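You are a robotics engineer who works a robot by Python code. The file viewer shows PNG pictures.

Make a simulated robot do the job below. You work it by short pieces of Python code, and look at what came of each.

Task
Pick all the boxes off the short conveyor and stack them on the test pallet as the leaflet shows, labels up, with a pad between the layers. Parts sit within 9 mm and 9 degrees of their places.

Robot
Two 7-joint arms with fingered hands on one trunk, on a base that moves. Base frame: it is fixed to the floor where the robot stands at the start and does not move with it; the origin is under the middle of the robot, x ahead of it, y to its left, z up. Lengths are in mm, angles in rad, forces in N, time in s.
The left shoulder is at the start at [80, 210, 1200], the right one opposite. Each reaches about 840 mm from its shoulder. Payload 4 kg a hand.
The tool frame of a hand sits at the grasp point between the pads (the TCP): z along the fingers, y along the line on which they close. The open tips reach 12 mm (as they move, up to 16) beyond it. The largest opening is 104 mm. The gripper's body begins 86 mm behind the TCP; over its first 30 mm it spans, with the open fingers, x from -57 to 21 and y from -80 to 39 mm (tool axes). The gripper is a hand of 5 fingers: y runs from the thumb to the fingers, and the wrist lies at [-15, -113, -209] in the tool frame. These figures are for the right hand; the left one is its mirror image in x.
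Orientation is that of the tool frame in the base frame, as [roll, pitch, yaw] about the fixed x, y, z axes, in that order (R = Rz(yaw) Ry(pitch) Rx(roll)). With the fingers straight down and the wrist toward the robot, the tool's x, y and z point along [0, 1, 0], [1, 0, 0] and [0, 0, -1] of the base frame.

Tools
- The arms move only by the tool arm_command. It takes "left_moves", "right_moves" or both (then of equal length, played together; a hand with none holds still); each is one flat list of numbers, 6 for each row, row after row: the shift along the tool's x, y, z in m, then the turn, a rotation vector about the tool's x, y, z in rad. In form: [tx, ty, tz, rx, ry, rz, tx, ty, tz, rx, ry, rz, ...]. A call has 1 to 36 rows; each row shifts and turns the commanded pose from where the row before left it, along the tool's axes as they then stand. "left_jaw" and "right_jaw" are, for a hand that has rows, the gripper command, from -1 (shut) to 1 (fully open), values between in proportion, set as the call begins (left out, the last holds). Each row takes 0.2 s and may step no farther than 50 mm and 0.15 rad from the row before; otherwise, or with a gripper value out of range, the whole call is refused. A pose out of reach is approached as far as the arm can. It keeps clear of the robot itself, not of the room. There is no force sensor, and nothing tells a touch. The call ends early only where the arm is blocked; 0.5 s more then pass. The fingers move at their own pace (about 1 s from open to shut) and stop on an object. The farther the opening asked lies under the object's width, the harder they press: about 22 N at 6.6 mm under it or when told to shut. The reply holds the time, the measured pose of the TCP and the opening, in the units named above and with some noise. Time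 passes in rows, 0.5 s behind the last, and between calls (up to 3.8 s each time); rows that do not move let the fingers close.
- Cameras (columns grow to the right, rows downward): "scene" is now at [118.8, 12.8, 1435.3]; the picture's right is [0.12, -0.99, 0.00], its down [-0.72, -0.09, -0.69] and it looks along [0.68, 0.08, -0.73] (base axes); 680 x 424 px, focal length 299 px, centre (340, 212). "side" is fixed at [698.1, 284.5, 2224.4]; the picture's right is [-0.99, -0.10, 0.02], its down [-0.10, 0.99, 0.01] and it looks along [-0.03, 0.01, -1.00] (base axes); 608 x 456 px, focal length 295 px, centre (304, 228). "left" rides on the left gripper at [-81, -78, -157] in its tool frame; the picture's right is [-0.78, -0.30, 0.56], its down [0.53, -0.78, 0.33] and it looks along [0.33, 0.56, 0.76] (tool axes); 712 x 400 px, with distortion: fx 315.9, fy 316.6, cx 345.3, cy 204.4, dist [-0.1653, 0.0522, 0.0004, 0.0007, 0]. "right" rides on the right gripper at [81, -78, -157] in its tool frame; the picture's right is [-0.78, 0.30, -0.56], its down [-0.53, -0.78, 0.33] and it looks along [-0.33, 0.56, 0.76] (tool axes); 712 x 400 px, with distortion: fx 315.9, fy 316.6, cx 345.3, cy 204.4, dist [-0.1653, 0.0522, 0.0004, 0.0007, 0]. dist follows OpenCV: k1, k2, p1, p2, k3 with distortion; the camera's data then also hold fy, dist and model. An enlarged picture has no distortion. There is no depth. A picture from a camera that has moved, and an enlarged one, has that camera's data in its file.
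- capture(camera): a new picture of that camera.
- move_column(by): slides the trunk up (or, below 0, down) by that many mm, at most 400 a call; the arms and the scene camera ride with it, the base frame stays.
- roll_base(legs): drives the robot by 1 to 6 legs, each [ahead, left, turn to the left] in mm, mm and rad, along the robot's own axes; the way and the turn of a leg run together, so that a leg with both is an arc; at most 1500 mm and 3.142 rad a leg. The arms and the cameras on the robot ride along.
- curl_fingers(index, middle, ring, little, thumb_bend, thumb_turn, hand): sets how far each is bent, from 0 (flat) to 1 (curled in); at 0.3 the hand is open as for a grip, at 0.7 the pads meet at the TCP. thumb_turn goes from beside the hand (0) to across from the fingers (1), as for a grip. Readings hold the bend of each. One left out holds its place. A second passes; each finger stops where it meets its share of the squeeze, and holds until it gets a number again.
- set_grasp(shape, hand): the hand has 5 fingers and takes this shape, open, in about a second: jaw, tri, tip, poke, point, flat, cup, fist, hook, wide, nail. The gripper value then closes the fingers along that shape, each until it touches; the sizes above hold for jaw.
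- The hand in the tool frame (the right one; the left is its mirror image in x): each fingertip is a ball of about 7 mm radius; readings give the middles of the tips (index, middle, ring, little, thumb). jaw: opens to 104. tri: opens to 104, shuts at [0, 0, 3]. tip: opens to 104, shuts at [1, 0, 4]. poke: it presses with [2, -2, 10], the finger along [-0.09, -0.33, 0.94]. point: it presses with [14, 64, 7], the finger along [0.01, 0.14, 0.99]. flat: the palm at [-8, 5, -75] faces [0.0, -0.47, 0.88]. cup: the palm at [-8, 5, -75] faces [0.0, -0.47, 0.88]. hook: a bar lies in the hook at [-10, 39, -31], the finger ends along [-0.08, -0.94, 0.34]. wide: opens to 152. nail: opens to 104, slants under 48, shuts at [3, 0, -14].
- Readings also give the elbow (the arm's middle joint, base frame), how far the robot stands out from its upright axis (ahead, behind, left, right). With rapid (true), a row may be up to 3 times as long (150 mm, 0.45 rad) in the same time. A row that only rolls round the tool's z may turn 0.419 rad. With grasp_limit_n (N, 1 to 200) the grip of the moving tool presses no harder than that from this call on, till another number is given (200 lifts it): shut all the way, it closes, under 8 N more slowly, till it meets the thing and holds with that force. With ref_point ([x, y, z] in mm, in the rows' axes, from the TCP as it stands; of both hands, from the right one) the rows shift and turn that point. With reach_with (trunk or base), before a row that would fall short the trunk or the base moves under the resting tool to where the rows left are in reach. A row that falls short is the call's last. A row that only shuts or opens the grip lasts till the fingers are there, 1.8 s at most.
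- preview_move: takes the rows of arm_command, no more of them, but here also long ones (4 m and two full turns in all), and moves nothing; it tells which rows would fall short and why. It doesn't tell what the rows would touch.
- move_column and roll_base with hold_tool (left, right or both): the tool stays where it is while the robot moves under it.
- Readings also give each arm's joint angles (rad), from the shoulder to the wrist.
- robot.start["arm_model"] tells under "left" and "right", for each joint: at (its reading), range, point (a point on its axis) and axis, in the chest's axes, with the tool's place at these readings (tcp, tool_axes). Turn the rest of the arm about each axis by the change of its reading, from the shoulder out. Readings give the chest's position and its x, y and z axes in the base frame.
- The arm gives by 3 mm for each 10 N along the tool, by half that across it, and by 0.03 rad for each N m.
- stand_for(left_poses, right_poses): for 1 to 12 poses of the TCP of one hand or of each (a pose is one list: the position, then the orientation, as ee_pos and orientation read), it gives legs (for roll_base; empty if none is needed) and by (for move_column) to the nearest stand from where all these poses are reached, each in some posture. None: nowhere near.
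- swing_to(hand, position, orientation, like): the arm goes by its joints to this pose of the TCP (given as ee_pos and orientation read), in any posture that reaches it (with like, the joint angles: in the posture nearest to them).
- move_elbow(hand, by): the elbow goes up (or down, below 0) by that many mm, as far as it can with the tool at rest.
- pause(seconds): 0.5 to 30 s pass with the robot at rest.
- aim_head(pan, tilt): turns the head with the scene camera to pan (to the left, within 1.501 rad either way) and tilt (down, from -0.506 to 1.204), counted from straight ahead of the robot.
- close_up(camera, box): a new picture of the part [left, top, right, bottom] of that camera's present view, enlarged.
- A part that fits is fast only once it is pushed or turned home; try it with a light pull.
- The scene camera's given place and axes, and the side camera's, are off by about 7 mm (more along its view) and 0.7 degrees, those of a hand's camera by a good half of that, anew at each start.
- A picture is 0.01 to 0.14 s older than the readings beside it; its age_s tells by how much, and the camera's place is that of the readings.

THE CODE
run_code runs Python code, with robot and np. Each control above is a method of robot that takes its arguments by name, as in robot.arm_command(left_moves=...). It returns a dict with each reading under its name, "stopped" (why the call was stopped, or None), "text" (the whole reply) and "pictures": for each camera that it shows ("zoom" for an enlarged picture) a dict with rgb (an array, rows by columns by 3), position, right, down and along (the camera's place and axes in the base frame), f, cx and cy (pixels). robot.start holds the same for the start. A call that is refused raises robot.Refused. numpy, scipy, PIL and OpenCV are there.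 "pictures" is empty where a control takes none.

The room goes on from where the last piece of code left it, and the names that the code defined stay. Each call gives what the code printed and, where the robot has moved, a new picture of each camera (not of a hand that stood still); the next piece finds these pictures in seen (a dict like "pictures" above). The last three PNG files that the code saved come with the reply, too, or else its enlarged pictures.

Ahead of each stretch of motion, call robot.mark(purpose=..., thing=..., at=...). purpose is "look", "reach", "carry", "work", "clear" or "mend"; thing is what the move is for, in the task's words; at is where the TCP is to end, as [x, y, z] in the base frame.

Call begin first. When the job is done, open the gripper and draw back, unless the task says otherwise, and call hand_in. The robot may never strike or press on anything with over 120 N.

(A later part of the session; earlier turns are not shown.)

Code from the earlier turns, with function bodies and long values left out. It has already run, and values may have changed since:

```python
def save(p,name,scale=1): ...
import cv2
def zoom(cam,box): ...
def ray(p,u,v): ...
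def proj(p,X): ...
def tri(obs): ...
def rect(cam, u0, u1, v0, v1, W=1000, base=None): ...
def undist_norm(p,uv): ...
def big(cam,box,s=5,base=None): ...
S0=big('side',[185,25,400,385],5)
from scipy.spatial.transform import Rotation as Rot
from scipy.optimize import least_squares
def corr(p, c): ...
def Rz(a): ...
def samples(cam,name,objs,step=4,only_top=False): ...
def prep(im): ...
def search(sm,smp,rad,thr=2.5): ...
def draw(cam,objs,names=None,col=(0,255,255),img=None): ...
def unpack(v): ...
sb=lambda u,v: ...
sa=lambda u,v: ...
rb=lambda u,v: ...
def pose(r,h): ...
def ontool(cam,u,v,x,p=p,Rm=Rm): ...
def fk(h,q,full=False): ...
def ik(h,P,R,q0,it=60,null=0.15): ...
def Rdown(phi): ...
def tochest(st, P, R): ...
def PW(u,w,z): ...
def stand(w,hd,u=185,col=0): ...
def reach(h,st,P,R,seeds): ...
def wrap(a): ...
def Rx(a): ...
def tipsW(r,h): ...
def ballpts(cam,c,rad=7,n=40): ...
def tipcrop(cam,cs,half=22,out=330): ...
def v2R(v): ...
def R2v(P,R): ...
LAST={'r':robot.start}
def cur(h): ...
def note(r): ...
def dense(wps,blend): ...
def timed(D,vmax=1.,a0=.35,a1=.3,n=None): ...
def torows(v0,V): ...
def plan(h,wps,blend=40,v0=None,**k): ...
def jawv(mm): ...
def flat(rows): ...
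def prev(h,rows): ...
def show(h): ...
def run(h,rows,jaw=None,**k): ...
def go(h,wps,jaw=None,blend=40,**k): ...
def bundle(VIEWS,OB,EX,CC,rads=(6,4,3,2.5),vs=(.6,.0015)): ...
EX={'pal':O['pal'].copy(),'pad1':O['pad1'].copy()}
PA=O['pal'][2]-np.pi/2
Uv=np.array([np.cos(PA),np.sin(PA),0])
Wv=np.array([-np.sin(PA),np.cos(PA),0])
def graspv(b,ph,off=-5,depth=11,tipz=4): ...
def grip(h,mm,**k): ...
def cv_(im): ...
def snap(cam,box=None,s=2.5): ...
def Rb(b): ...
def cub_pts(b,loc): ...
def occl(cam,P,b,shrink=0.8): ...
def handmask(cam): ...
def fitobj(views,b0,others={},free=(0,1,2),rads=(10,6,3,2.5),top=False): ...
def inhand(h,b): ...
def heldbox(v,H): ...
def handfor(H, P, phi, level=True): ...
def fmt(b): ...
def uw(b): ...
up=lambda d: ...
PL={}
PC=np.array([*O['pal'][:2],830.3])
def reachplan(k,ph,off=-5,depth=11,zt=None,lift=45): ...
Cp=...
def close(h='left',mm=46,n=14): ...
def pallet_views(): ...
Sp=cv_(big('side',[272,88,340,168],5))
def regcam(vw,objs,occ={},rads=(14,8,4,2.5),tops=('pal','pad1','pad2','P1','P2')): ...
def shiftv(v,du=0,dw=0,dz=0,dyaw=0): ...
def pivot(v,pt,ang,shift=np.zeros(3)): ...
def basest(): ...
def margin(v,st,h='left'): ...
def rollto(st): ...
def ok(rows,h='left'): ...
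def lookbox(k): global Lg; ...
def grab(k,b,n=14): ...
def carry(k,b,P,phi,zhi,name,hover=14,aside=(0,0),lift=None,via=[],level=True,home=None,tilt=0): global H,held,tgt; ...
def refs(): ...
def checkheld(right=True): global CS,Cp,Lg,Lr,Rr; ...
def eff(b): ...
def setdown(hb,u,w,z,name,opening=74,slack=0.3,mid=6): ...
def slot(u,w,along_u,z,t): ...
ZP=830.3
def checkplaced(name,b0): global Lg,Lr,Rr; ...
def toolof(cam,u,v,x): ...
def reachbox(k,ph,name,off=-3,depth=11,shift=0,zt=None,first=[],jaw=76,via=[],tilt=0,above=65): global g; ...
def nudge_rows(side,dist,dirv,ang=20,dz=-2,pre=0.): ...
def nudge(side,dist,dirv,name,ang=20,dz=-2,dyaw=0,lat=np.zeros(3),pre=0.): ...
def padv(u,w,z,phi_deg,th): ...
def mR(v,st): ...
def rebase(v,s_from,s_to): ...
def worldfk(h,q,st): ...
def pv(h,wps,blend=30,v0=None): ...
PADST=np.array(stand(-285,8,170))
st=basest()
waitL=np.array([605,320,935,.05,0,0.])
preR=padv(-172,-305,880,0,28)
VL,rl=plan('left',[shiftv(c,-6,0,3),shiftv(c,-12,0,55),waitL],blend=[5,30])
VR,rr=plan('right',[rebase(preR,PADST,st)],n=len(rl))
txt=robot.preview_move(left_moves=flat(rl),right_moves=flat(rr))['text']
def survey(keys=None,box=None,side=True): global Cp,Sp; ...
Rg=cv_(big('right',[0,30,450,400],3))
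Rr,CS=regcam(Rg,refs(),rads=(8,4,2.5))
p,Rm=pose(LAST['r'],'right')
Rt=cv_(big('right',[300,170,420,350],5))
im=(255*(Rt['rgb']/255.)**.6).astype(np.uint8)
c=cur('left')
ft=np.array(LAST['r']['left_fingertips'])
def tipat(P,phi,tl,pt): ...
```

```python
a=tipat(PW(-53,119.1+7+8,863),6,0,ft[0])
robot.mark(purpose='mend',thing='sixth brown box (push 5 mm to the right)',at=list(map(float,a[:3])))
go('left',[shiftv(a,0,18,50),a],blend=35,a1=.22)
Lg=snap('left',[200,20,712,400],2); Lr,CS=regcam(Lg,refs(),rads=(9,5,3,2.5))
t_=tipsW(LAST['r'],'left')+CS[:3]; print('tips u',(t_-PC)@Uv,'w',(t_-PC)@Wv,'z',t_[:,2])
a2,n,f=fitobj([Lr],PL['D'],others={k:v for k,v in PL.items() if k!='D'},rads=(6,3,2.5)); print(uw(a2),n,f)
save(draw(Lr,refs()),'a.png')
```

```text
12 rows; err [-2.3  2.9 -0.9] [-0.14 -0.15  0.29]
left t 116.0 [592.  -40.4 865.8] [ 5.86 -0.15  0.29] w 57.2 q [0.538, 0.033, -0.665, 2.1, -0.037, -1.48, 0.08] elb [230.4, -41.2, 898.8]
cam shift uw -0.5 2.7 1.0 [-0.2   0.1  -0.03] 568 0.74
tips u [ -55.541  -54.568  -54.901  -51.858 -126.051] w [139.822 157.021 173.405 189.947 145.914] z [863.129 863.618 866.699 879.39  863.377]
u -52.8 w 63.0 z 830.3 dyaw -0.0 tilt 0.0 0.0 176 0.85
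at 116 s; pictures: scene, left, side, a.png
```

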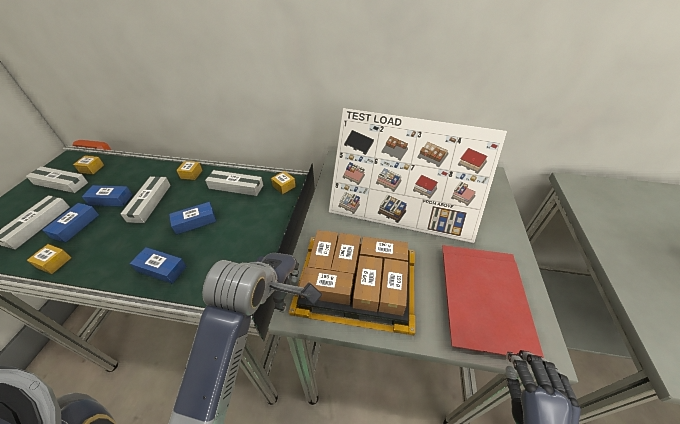

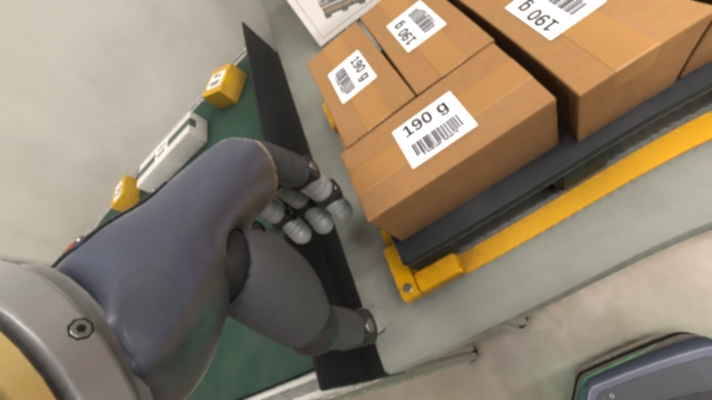

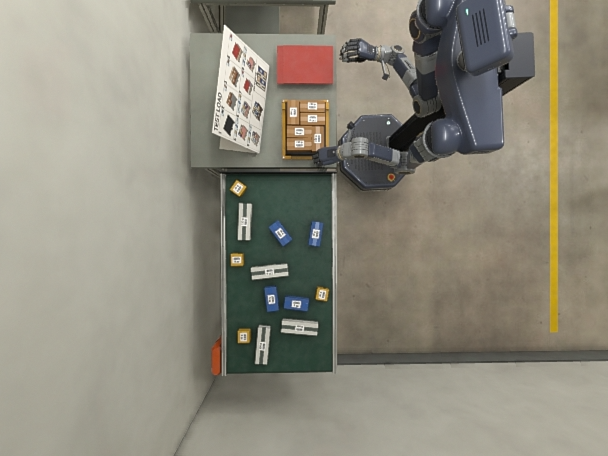

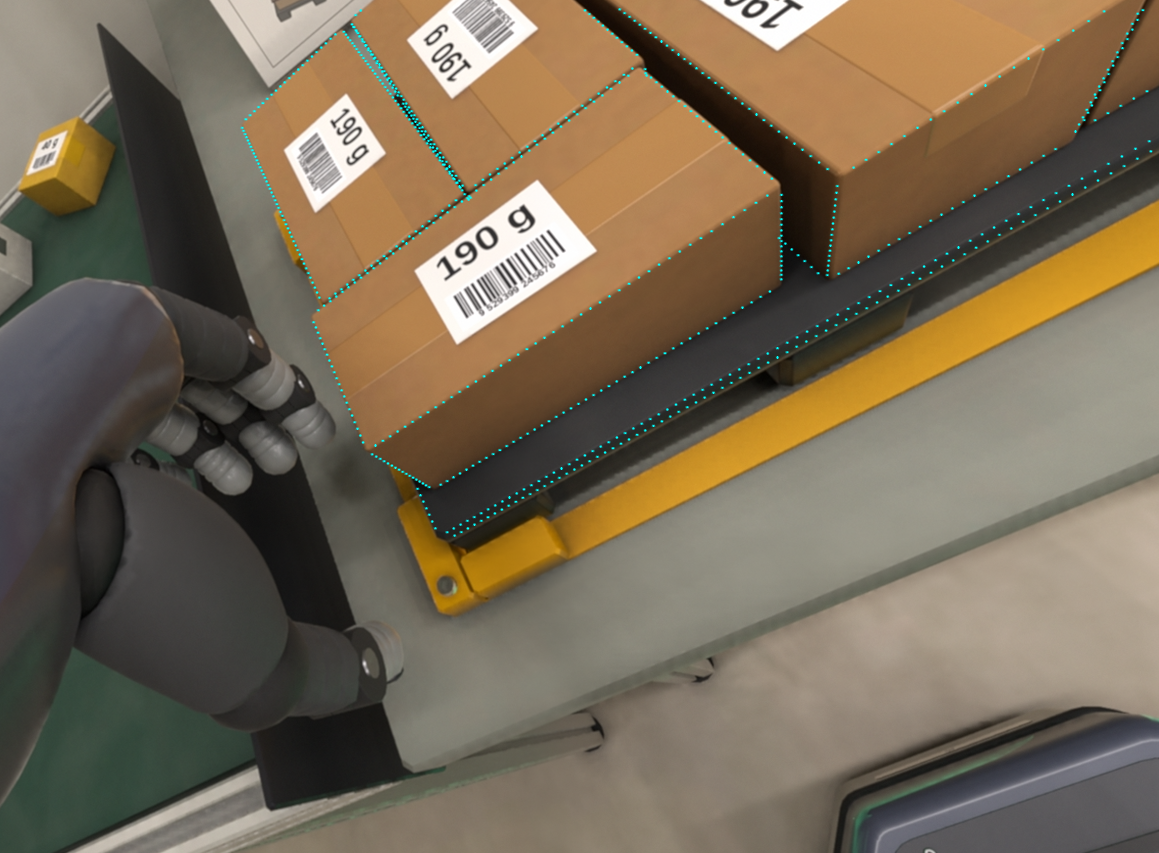

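```python
c=cur('left'); t=shiftv(c,0,-18.6,0)
run('left',torows(c,[c+(t-c)*a_ for a_ in(.35,.7,.9,1)])); show('left')
Lg=snap('left',[200,20,712,400],2); Lr,CS=regcam(Lg,{k:v for k,v in refs().items() if k!='D'},{'D':PL['D']},rads=(9,5,3,2.5))
d0=PL['D'].copy(); d0[:2]-=4.5*Wv[:2]
a2,n,f=fitobj([Lr],d0,others={k:v for k,v in PL.items() if k!='D'},rads=(10,6,3,2.5)); print(uw(a2),n,f); PL['D']=a2[:7]
print('fixture corner',tri([(Rr,238/.9,548/.9),(cv_(S0),400+638/2,30+689/2)]))
o,d=ray(Rr,210/.9,601/.9); X=tri([(Rr,238/.9,548/.9),(cv_(S0),400+638/2,30+689/2)])[0]; print('table z',(o+d*((X-o)[:2]@d[:2])/(d[:2]@d[:2])))
if abs(eff(a2)[1]-58.5)<2.5:
    c=cur('left'); waitL=np.array([500,170,935,.45,0,0.])
    ftR=np.array(LAST['r']['right_fingertips']); pre2=tipat(PW(-153,-303,813),np.degrees(PA),-62,ftR[4]); print(pre2)
    VL,rl=plan('left',[shiftv(c,0,14,0),shiftv(c,0,25,55),waitL],blend=[10,30])
    VR,rr=plan('right',[shiftv(pre2,-15,0,8),pre2],blend=15,n=len(rl)); print(len(rl),len(rr))
    txt=robot.preview_move(left_moves=flat(rl),right_moves=flat(rr))['text']; print(txt)
    if txt.startswith('every row'):
        robot.mark(purpose='reach',thing='first pad',at=list(map(float,shiftv(pre2,37)[:3])))
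        note(robot.arm_command(left_moves=flat(rl),right_moves=flat(rr))); show('left'); show('right'); print(cur('right')-pre2)
        Rg=cv_(big('right',[60,100,450,400],3)); Rr,CS=regcam(Rg,refs(),rads=(8,4,2.5)); save(draw(Rr,refs()),'a.png')
        save(zoom('right',[260,200,400,330]),'b.png',1.7)
```

```text
left t 117.3 [595.8 -60.6 866.6] [ 5.97 -0.15  0.29] w 57.5 q [0.487, 0.052, -0.705, 2.091, -0.08, -1.492, 0.164] elb [238.3, -36.2, 901.5]
cam shift uw 0.4 0.4 -0.3 [-0.02  0.03 -0.05] 445 0.67
u -52.7 w 57.3 z 830.3 dyaw -0.5 tilt 0.0 0.0 156 0.94
fixture corner (array([ 599.365, -324.009,  811.769]), [0.3666017835630186, 0.36660178356281814])
table z [ 599.95  -325.319  799.006]
[ 578.807 -490.302  827.153    0.101   -1.082    0.   ]
10 10
every row is in reach
left fingertips at the last pose, as now bent (base frame): [[534.0, 181.0, 930.0], [527.0, 196.0, 930.0], [520.0, 211.0, 934.0], [515.0, 226.0, 946.0], [467.0, 155.0, 931.0]]
right fingertips at the last pose, as now bent (base frame): [[588.0, -484.0, 837.0], [590.0, -500.0, 838.0], [588.0, -517.0, 840.0], [580.0, -533.0, 847.0], [574.0, -491.0, 812.0]]
left t 119.7 [500.5 170.3 934.8] [25.97  0.09 -0.34] w 57.3 q [1.009, 0.251, -0.286, 2.187, 0.323, -1.803, -0.225] elb [260.9, 5.6, 906.0]
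right t 119.7 [ 578.1 -489.6  826.9] [  6.18 -62.08  -0.37] w 15.3 q [1.19, -0.611, 0.01, 1.628, 1.941, -1.314, -2.208] elb [211.0, -300.4, 967.0]
[-0.707  0.702 -0.253  0.007 -0.001 -0.006]
cam shift uw -3.6 -0.6 -1.2 [ 0.16 -0.14  0.03] 402 0.94
at 120 s; pictures: scene, right, left, side, a.png, b.png
```

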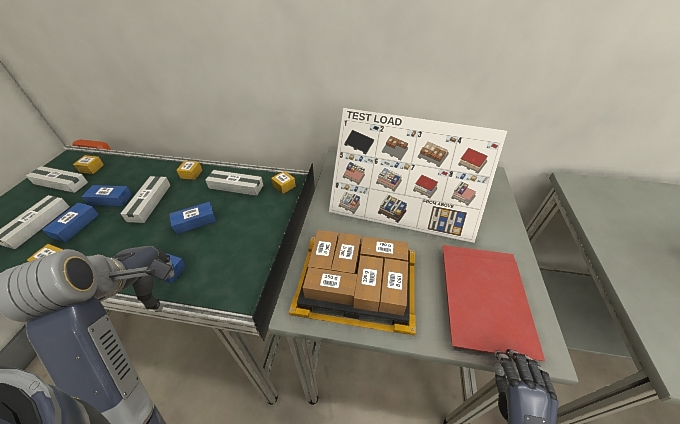

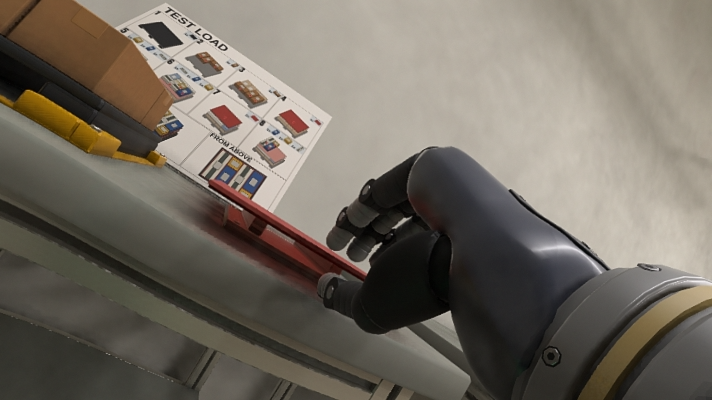

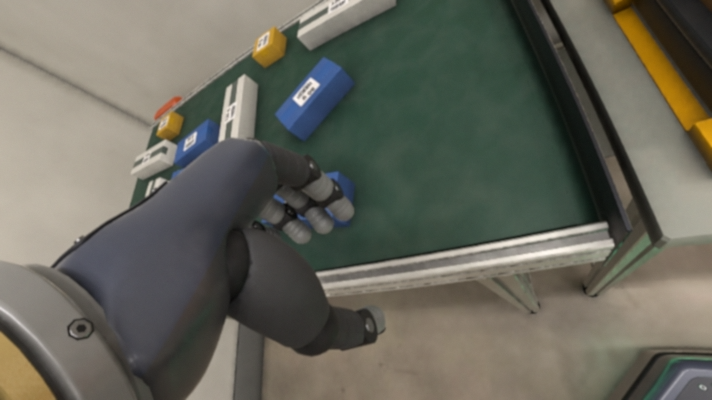

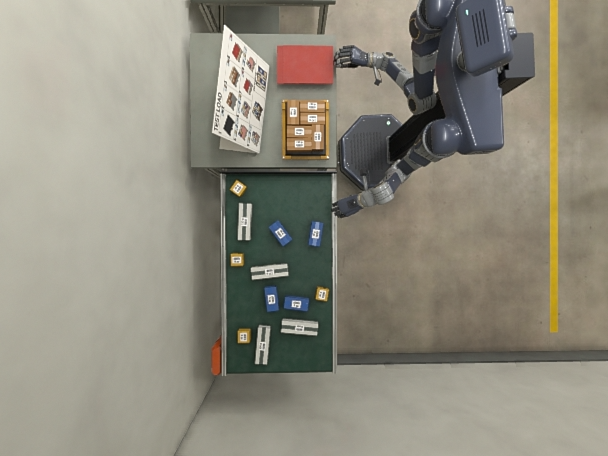

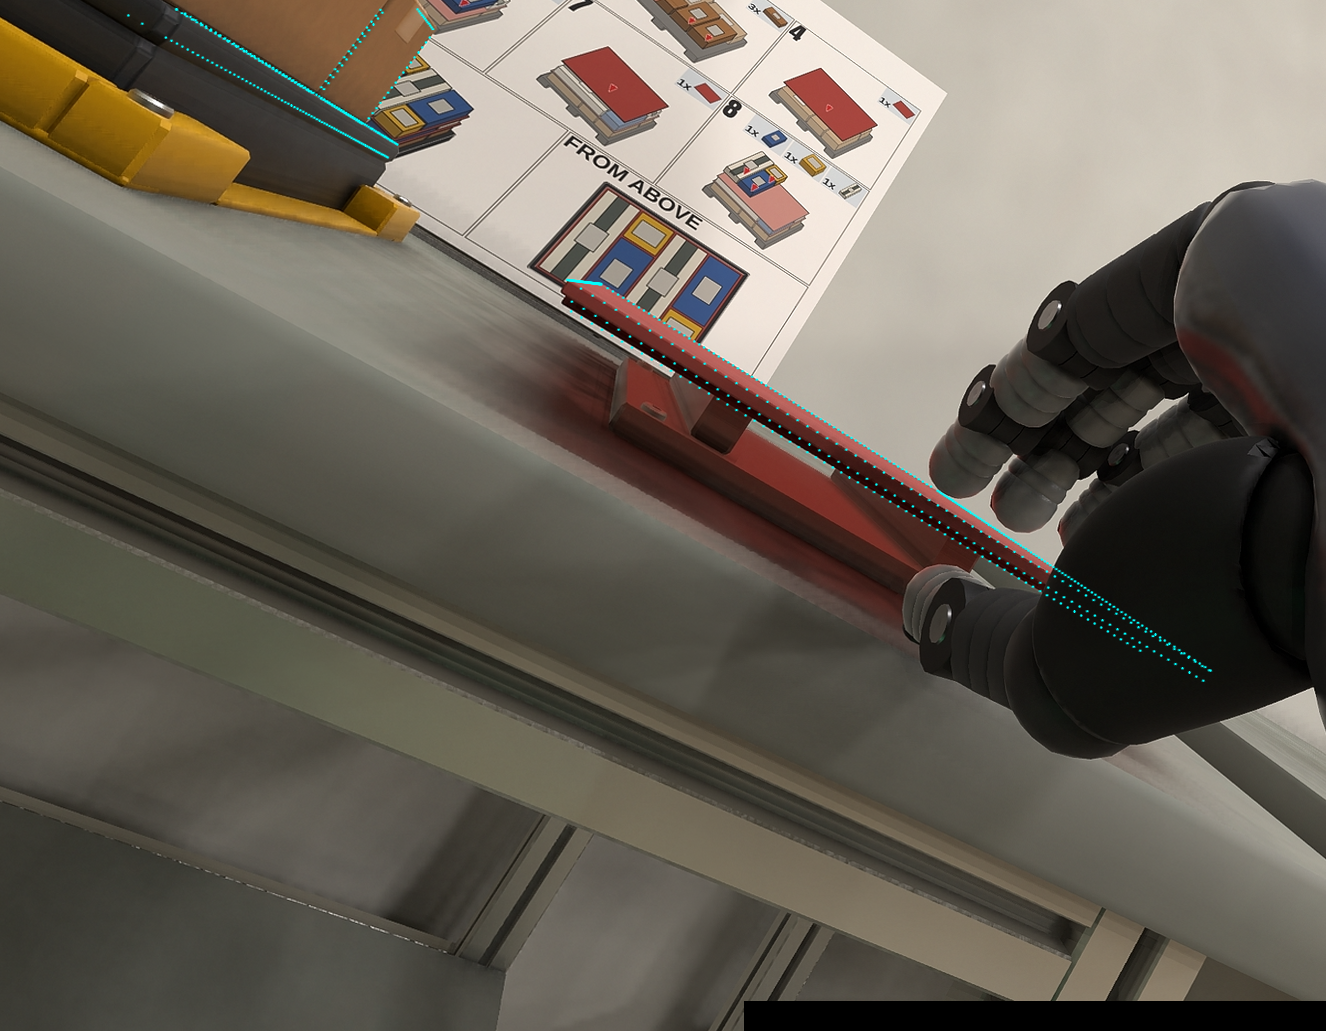

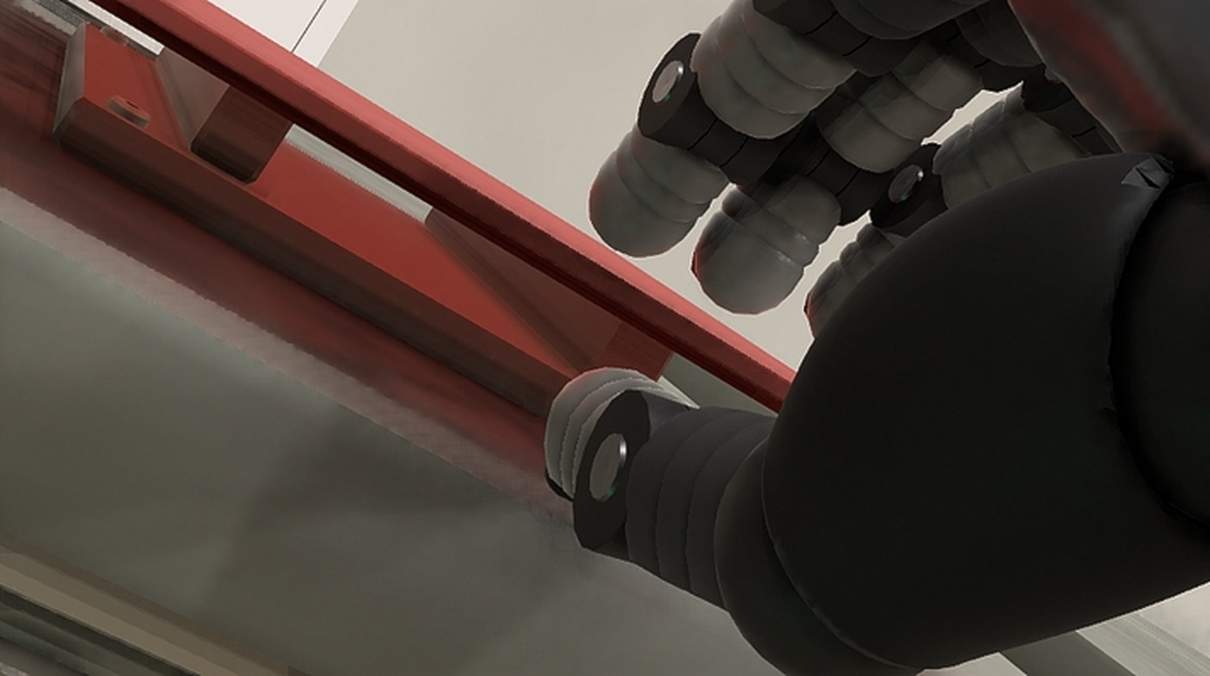

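```python
t_=tipsW(LAST['r'],'right')+CS[:3]; print('tips u',(t_-PC)@Uv,'w',(t_-PC)@Wv,'z',t_[:,2])
def along_to(cam,u,v,X):
    o,d=ray(cam,u,v); return o+d*((X-o)@d)
print('thumb top',along_to(Rr,968,567,t_[4]),'index bottom',along_to(Rr,948,494,t_[0]),'IP bottom',along_to(Rr,925,675,t_[4]-20*Uv+10*Wv))
c=cur('right'); t=shiftv(c,41,0,1.0); t[5]=0
V,rows=plan('right',[t],vmax=.25,a0=.15,a1=.1); print(len(rows)); run('right',rows); show('right'); print(cur('right')-t)
Rg=cv_(big('right',[60,100,450,400],3)); Rr,CS=regcam(Rg,refs(),rads=(8,4,2.5)); save(draw(Rr,refs()),'a.png',.8)
t_=tipsW(LAST['r'],'right')+CS[:3]; print('tips u',(t_-PC)@Uv,'w',(t_-PC)@Wv,'z',t_[:,2])
save(zoom('right',[260,200,400,330]),'b.png',1.5)
Sp=cv_(big('side',[268,38,375,100],5)); save(draw(Sp,EX),'c.png',2)
```

```text
tips u [-142.492 -142.103 -145.369 -155.185 -157.193] w [-297.108 -313.301 -330.103 -344.995 -302.903] z [835.88  838.112 839.001 846.748 811.551]
thumb top [ 570.713 -490.733  819.194] index bottom [ 584.197 -483.38   829.112] IP bottom [ 546.495 -485.527  801.823]
6
right t 121.2 [ 618.9 -487.8  828.1] [  5.94 -61.86   0.36] w 15.3 q [1.206, -0.55, -0.126, 1.609, 1.925, -1.187, -2.203] elb [222.7, -312.0, 954.1]
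[ 0.008 -2.322  0.2   -0.004  0.004  0.006]
cam shift uw -2.2 -0.4 3.2 [-0.27  0.88  0.04] 303 0.64
tips u [-100.337  -99.826 -102.97  -112.651 -115.095] w [-299.163 -315.366 -332.196 -347.202 -304.916] z [841.422 843.555 844.356 852.053 817.118]
at 121 s; pictures: scene, right, side, a.png, b.png, c.png
```

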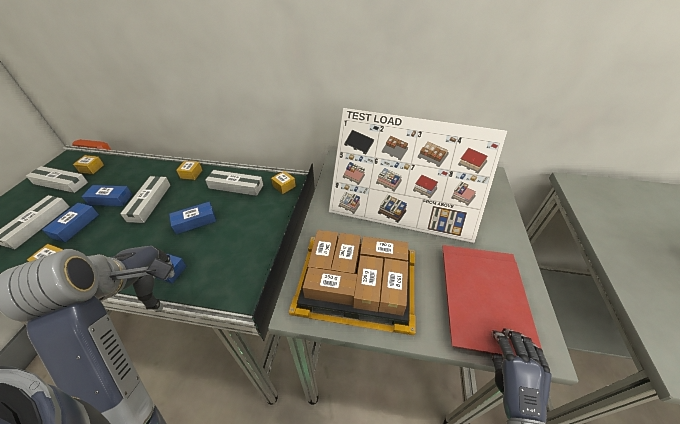

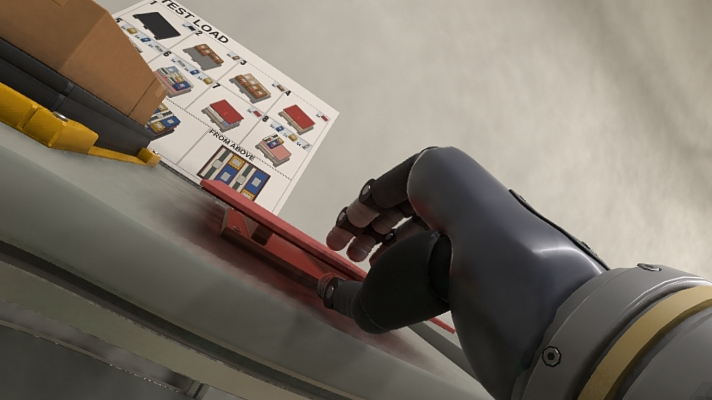

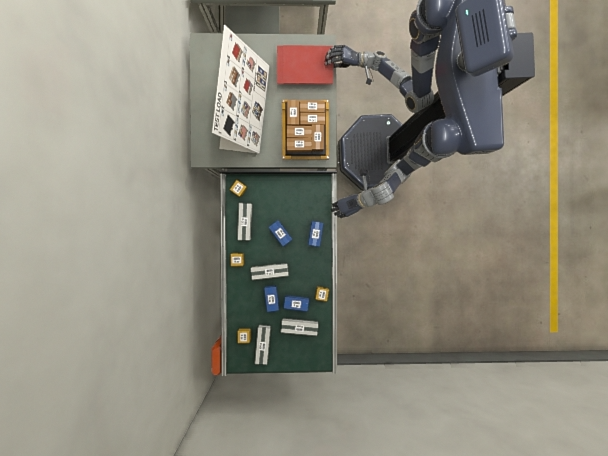

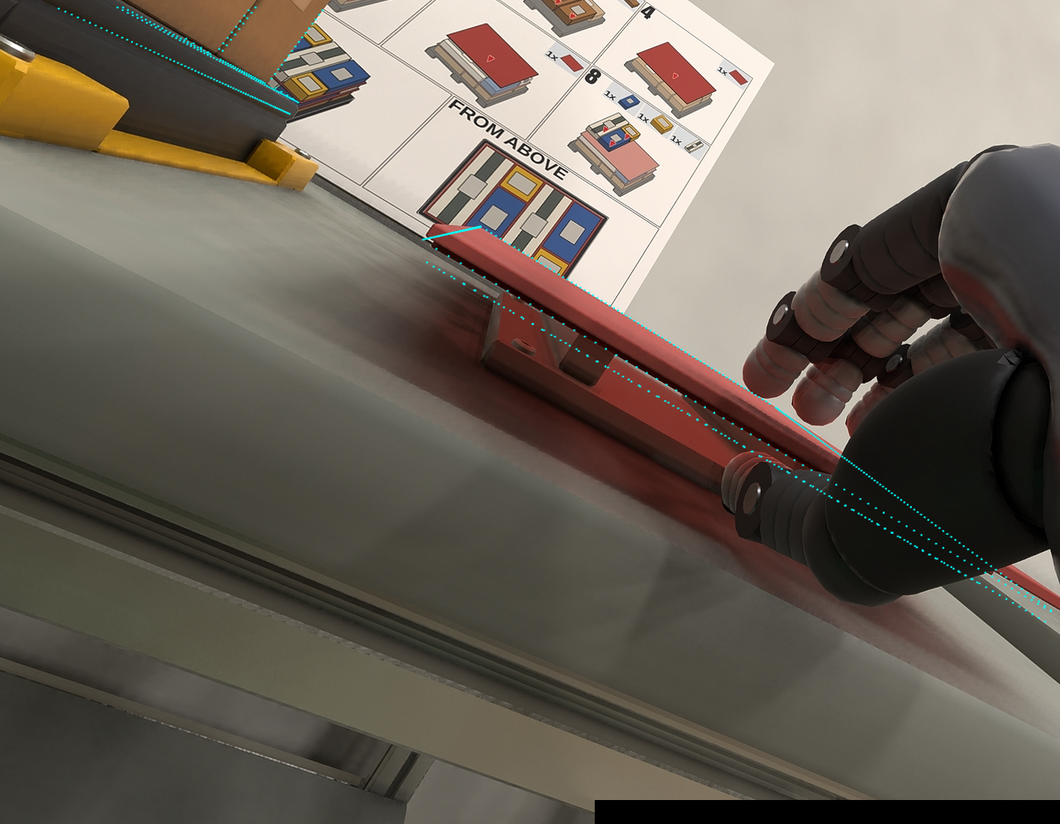

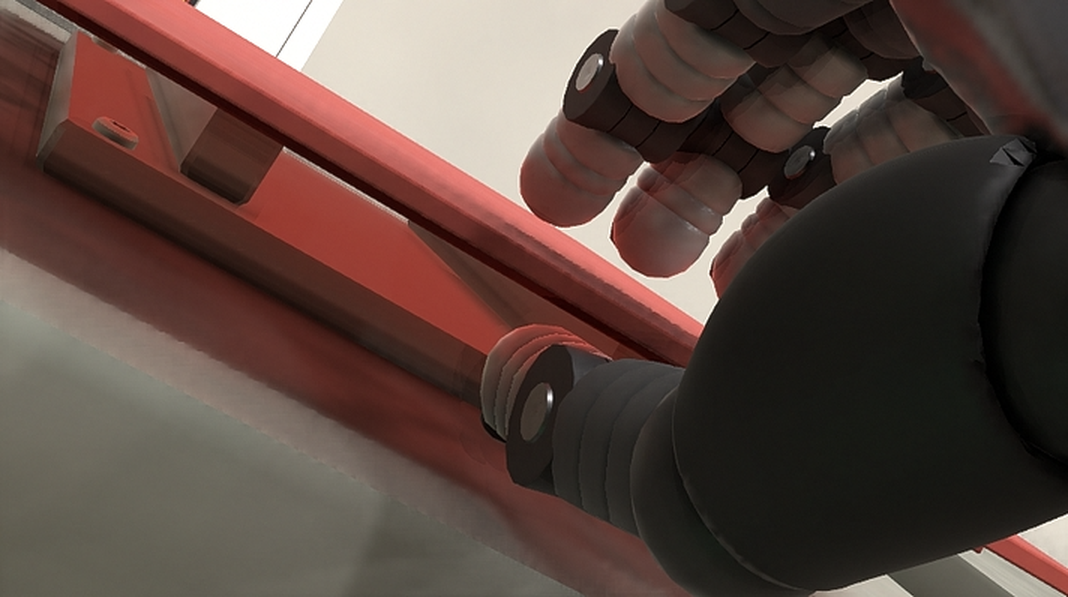

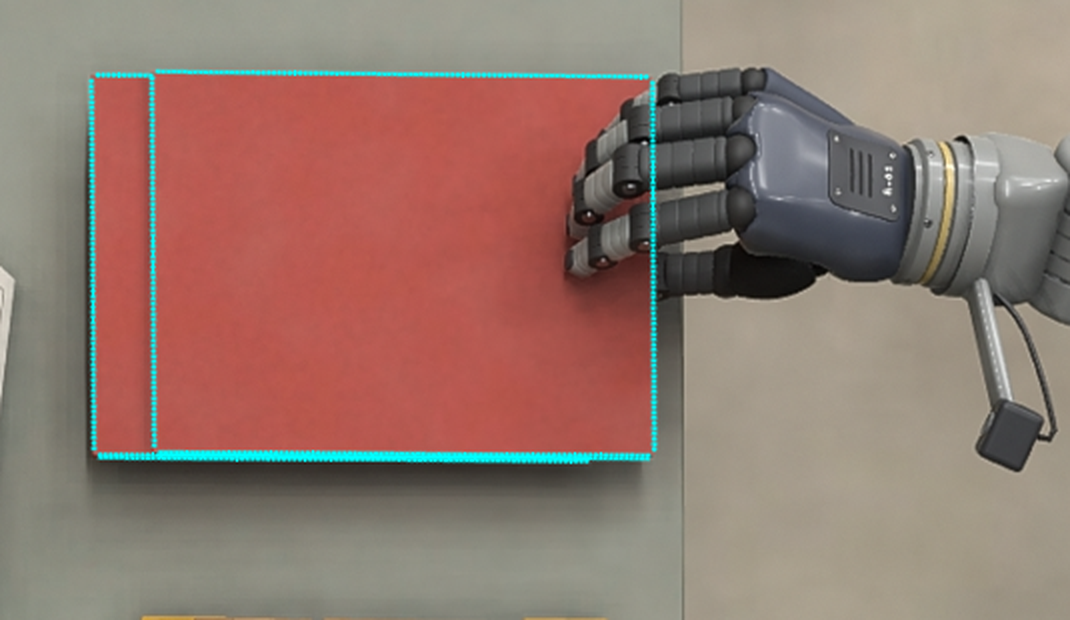

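```python
r=note(robot.arm_command(right_moves=[0]*6,right_jaw=-1.0,grasp_limit_n=22)); show('right'); print(r['right_fingertips'],r['right_bend'])
save(zoom('right',[180,150,420,330]),'a.png',1.5)
c=cur('right'); a=shiftv(c,0,0,38); a[4]=np.radians(-78); b_=shiftv(c,0,5,110); b_[4]=np.radians(-79); b_[3]+=.05
V,rows=plan('right',[a,b_],blend=15,vmax=.5,a0=.2,a1=.2); print(ok(rows,'right'))
```

```text
right t 122.7 [ 618.6 -487.5  830.1] [  5.8  -63.23   0.  ] w 4.5 q [1.213, -0.546, -0.129, 1.597, 1.948, -1.203, -2.224] elb [221.0, -311.7, 955.8]
[[11.3, 6.2, 4.2], [-11.1, 8.0, 2.7], [-28.1, 5.0, 0.8], [-42.3, 4.6, -11.9], [2.9, -9.1, 2.1]] [0.69, 0.7, 0.7, 0.71, 0.67, 1.0]
9 rows: every row is in reach
True
at 123 s; pictures: scene, right, side, a.png
```

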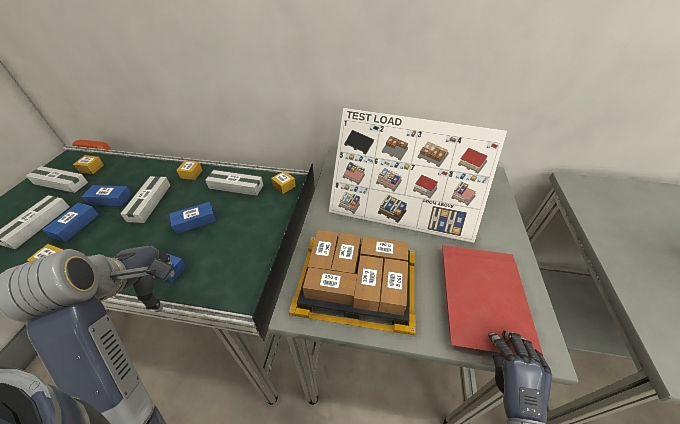

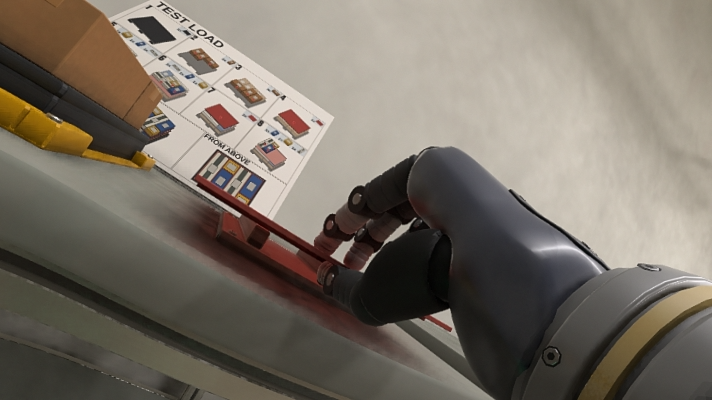

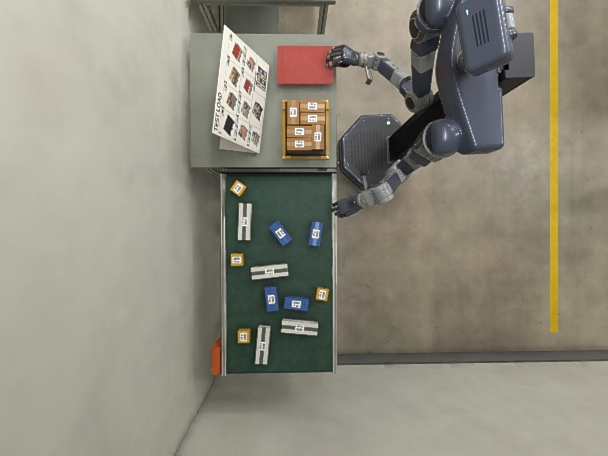

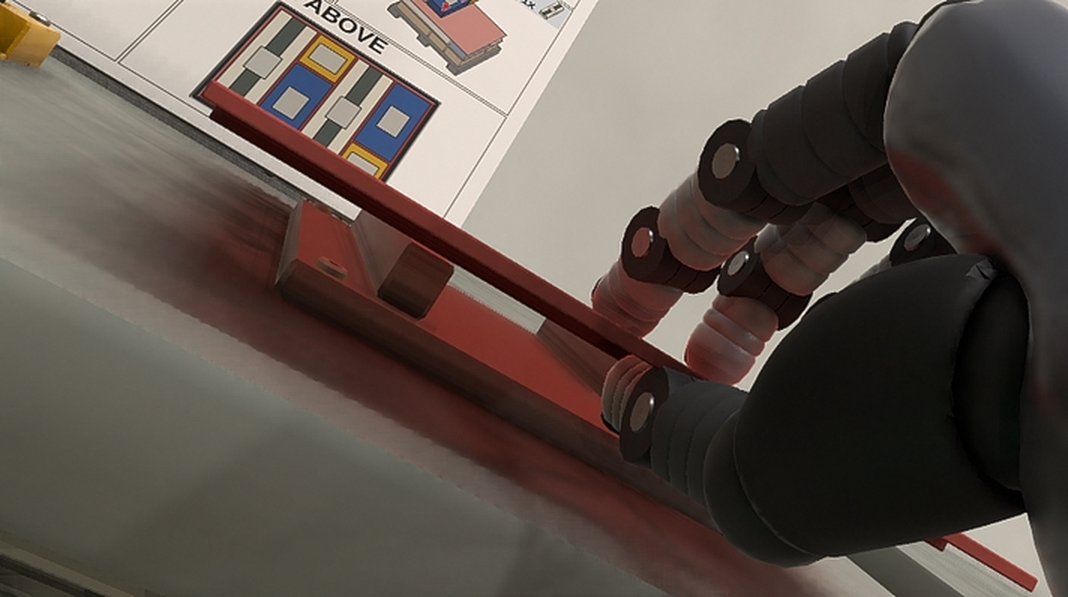

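```python
a[4]+=.024;b_[4]+=.024
V,rows=plan('right',[a,b_],blend=15,vmax=.5,a0=.2,a1=.2)
robot.mark(purpose='carry',thing='first pad',at=list(map(float,PW(0,-125,877))))
run('right',rows); show('right'); print(LAST['r']['right_fingertips'])
Rg=cv_(big('right',[0,0,500,400],2.5)); Sp=cv_(big('side',[258,15,375,170],4)); Cp=cv_(big('scene',[280,170,660,424],3))
save(Rg,'a.png',.8); save(Sp,'b.png',1.5); save(Cp,'c.png')
```

```text
right t 125.0 [ 621.7 -481.   937.7] [  8.53 -76.29   0.73] w 2.2 q [1.204, -0.572, -0.162, 1.792, 2.065, -1.269, -2.114] elb [219.5, -306.6, 958.5]
[[8.0, 7.1, 4.3], [-11.2, 5.7, 2.1], [-26.0, 3.8, -0.3], [-41.6, 3.9, -12.5], [2.1, -4.6, 1.7]]
at 125 s; pictures: scene, right, side, a.png, b.png, c.png
```

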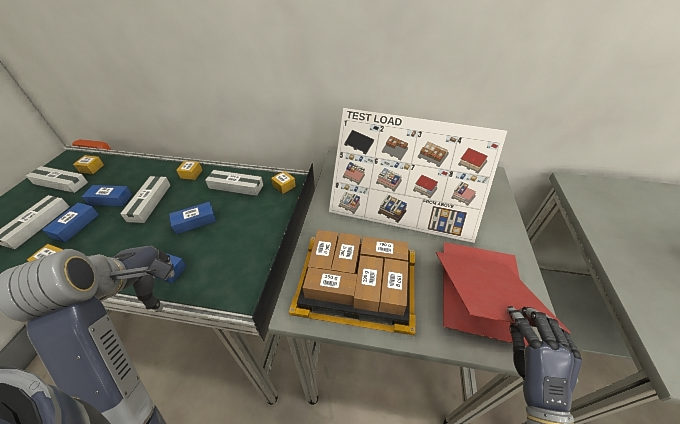

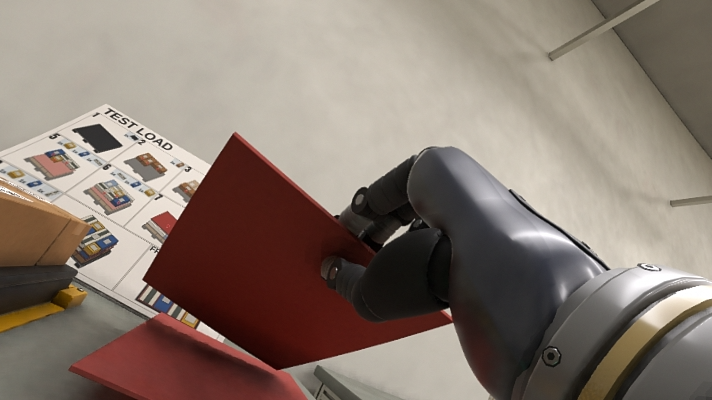

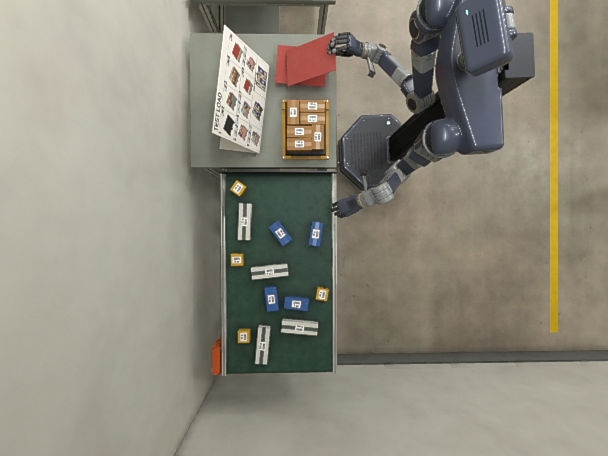

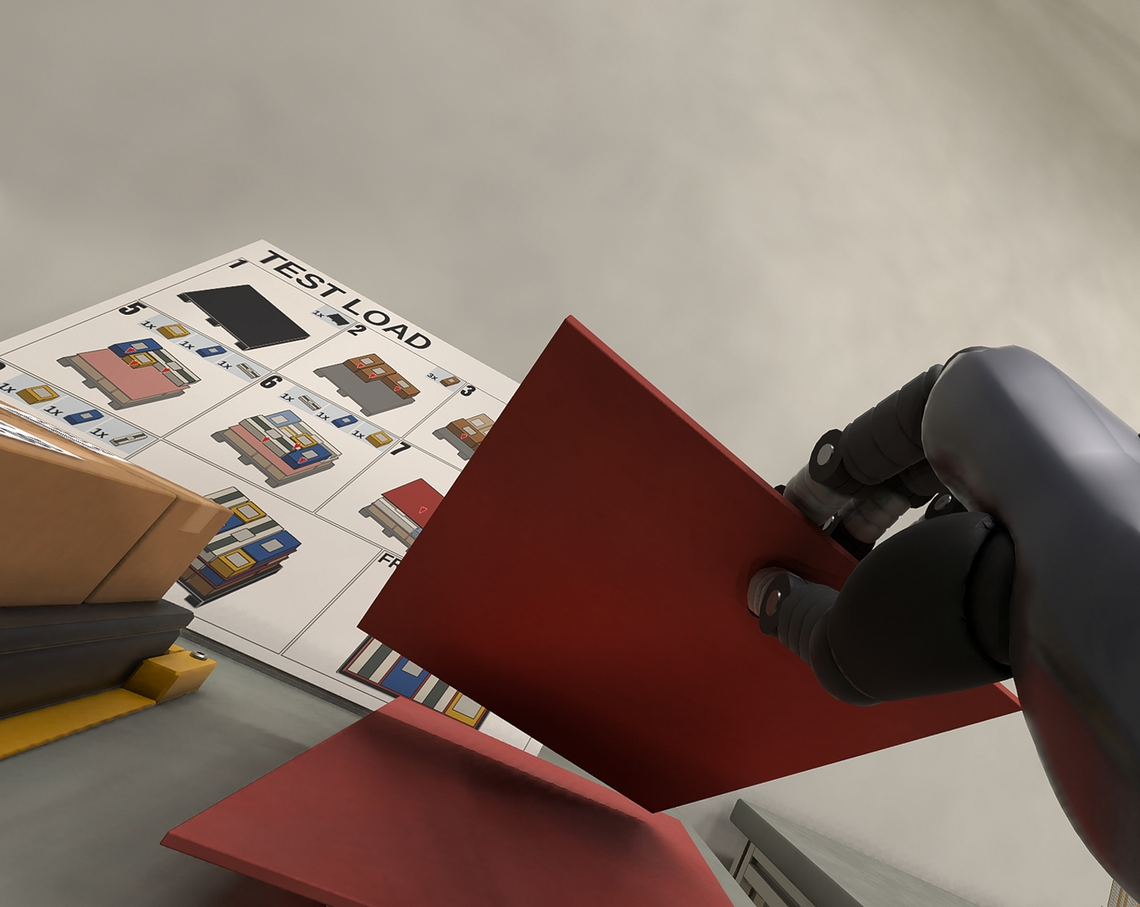

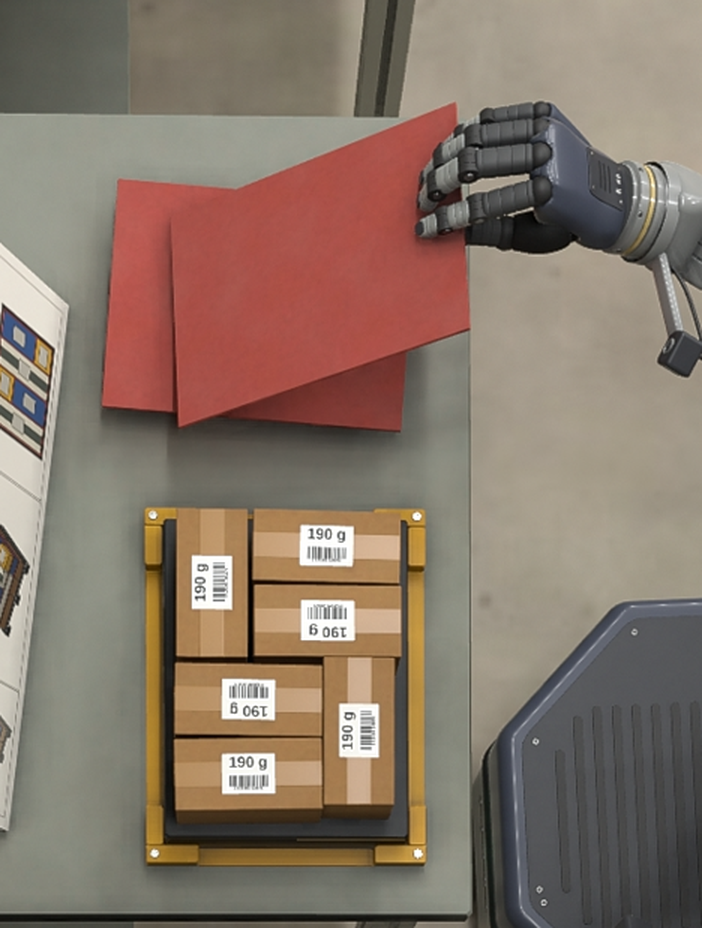

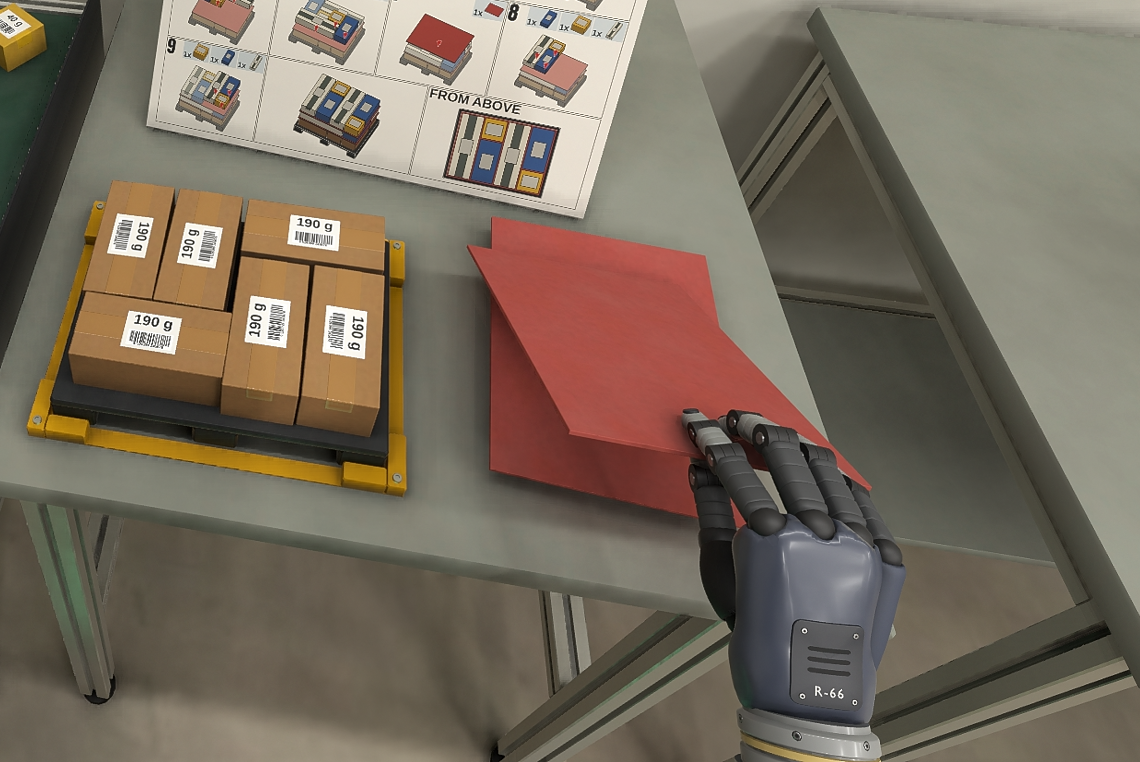

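```python
PADD=np.array([235.8,177.9,3.])
def padfit_pts(obs,b0,free=(0,1,2,3,7,8)):
    b=np.array(b0,float); free=list(free)
    def res(v):
        bb=b.copy();bb[free]=v; return np.concatenate([proj(c_,cub_pts(bb,loc))[0]-uv for c_,loc,uv in obs])
    s=least_squares(res,b[free],x_scale='jac'); b[free]=s.x; return b,np.abs(s.fun).max()
FLc,FRc,BLc,BRc=[-.5,.5,1],[-.5,-.5,1],[.5,.5,1],[.5,-.5,1]
A_=lambda *x:np.array(x,float)
obs=[(Sp,FLc,A_(470,328)/1.5),(Sp,FRc,A_(456,103)/1.5),(Sp,BLc,A_(179,428)/1.5),(Cp,FLc,A_(570,432)),(Cp,FRc,A_(872,487)),(Cp,BLc,A_(468,245)),(Rg,FLc,A_(569,315)/.8),(Rg,[.5,.5,0],A_(358,626)/.8),(Rg,[.5,-.5,0],A_(654,812)/.8)]
hp,e=padfit_pts(obs,np.r_[700,-470,.2,880,PADD,0,.5]); print(uw(hp),e)
hp,n,f=fitobj([Sp,Cp,Rg],hp,free=(0,1,2,3,7,8),rads=(4,2.5)); print(uw(hp),n,f)
cs_=cub_pts(hp,[FLc,FRc,BLc,BRc]); print(np.c_[(cs_-PC)@Uv,(cs_-PC)@Wv,cs_[:,2]])
tl_=(tipsW(LAST['r'],'right')-cub_pts(hp,[-.5,0,.5]))@Rb(hp); print('tips in pad frame (depth, side, normal)\n',tl_)
obs=[(Sp,FLc,A_(402,430)/1.5),(Sp,BLc,A_(103,405)/1.5),(Sp,BRc,A_(118,179)/1.5),(Cp,FLc,A_(491,468)),(Cp,BLc,A_(492,217)),(Cp,BRc,A_(706,256))]
p2,e=padfit_pts(obs,np.r_[EX['pad2'],0,0],free=(0,1,2,3)); print('pad2',uw(p2),e)
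```

```text
u -20.3 w -282.3 z 894.4 dyaw 6.0 tilt 8.7 25.8 3.564001385897825
u -20.3 w -282.3 z 893.8 dyaw 6.0 tilt 9.1 26.6 991 0.57
[[-126.784 -205.734  961.746]
 [-120.775 -381.762  936.717]
 [  82.889 -183.565  856.166]
 [  88.898 -359.592  831.136]]
tips in pad frame (depth, side, normal)
 [[ 24.667   2.65    7.211]
 [ 22.093 -16.54    7.949]
 [ 19.607 -31.442   7.566]
 [  7.099 -46.786   6.998]
 [ 24.521  -4.81   -3.869]]
pad2 u 19.2 w -295.0 z 819.4 dyaw -4.4 tilt 0.0 0.0 1.3510926153161336
at 125 s; pictures: none, as the robot has not moved
```

```python
EX['pad2']=p2[:7].copy(); EX['pad2'][3]=819.7; EX['pad2'][4:7]=PADD; del EX['pad1']
Hp=inhand('right',hp)
def hand_for_pad(Hp,far,yaw,pitch,roll):
    R=Rot.from_euler('ZYX',[yaw,np.radians(pitch),np.radians(roll)]).as_matrix()
    P=np.array(far)-R@[PADD[0]/2,0,0]; Rh=R@Hp[1].T; return R2v(P-Rh@Hp[0],Rh)
ZT1=ZP+43.5
hov=hand_for_pad(Hp,PW(0,94,ZT1+26),PA+np.pi/2,23,3); print(hov[:3],np.degrees(hov[3:]))
c=cur('right'); a=c.copy(); a[2]+=65; a[4]=hov[4]; a[5]=hov[5]; a[3]+=.1
V,rows=plan('right',[a,hov+up(12),hov],blend=[45,15],vmax=.7,a0=.2,a1=.2)
for v in V:
    cs_=cub_pts(heldbox(v,Hp),[[-.5,.5,0],[-.5,-.5,0],[.5,.5,0],[.5,-.5,0]]); W=v[:3]+v2R(v)@[-15,-113,-209]
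    print(v[:3].round(),'far corners',np.c_[(cs_-PC)@Uv,(cs_-PC)@Wv,cs_[:,2]][2:].round().tolist(),'wrist z',W[2].round())
print(ok(rows,'right'))
```

```text
[ 712.521 -275.461  984.94 ] [123.005 -78.746 -27.884]
[ 622. -481.  940.] far corners [[83.0, -187.0, 856.0], [87.0, -363.0, 832.0]] wrist z 880.0
[ 622. -481.  947.] far corners [[88.0, -196.0, 863.0], [84.0, -372.0, 841.0]] wrist z 886.0
[ 622. -481.  959.] far corners [[96.0, -211.0, 874.0], [80.0, -387.0, 856.0]] wrist z 896.0
[ 622. -481.  975.] far corners [[104.0, -232.0, 891.0], [72.0, -406.0, 876.0]] wrist z 908.0
[ 622. -480.  992.] far corners [[111.0, -253.0, 909.0], [63.0, -424.0, 898.0]] wrist z 921.0
[ 628. -466. 1002.] far corners [[116.0, -227.0, 921.0], [79.0, -401.0, 913.0]] wrist z 929.0
[ 633. -455. 1002.] far corners [[115.0, -197.0, 921.0], [95.0, -373.0, 913.0]] wrist z 929.0
[ 638. -445. 1002.] far corners [[112.0, -167.0, 921.0], [110.0, -345.0, 912.0]] wrist z 928.0
[ 642. -434. 1001.] far corners [[108.0, -138.0, 921.0], [122.0, -316.0, 912.0]] wrist z 928.0
[ 647. -424. 1001.] far corners [[101.0, -111.0, 920.0], [133.0, -286.0, 912.0]] wrist z 928.0
[ 652. -413. 1001.] far corners [[93.0, -84.0, 920.0], [142.0, -255.0, 911.0]] wrist z 927.0
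[ 656. -403. 1001.] far corners [[84.0, -59.0, 920.0], [149.0, -225.0, 911.0]] wrist z 927.0
[ 661. -392. 1000.] far corners [[73.0, -36.0, 919.0], [154.0, -194.0, 911.0]] wrist z 927.0
[ 666. -382. 1000.] far corners [[61.0, -14.0, 919.0], [157.0, -164.0, 910.0]] wrist z 927.0
[ 670. -371. 1000.] far corners [[48.0, 6.0, 919.0], [157.0, -134.0, 910.0]] wrist z 926.0
[ 675. -361.  999.] far corners [[34.0, 24.0, 918.0], [156.0, -105.0, 910.0]] wrist z 926.0
[ 679. -350.  999.] far corners [[19.0, 40.0, 918.0], [153.0, -76.0, 910.0]] wrist z 926.0
[ 684. -340.  999.] far corners [[4.0, 54.0, 918.0], [149.0, -48.0, 909.0]] wrist z 925.0
[ 689. -329.  998.] far corners [[-12.0, 66.0, 918.0], [143.0, -22.0, 909.0]] wrist z 925.0
[ 693. -319.  998.] far corners [[-28.0, 76.0, 917.0], [135.0, 4.0, 909.0]] wrist z 925.0
[ 698. -308.  998.] far corners [[-43.0, 84.0, 917.0], [125.0, 28.0, 908.0]] wrist z 924.0
[ 703. -298.  998.] far corners [[-58.0, 90.0, 917.0], [115.0, 50.0, 908.0]] wrist z 924.0
[ 707. -287.  997.] far corners [[-73.0, 94.0, 916.0], [103.0, 71.0, 908.0]] wrist z 924.0
[ 711. -280.  997.] far corners [[-83.0, 95.0, 916.0], [94.0, 85.0, 907.0]] wrist z 924.0
[ 712. -276.  990.] far corners [[-89.0, 96.0, 909.0], [89.0, 92.0, 900.0]] wrist z 916.0
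[ 713. -275.  985.] far corners [[-89.0, 96.0, 904.0], [89.0, 92.0, 896.0]] wrist z 912.0
26 rows: every row is in reach
True
at 125 s; pictures: scene, side
```

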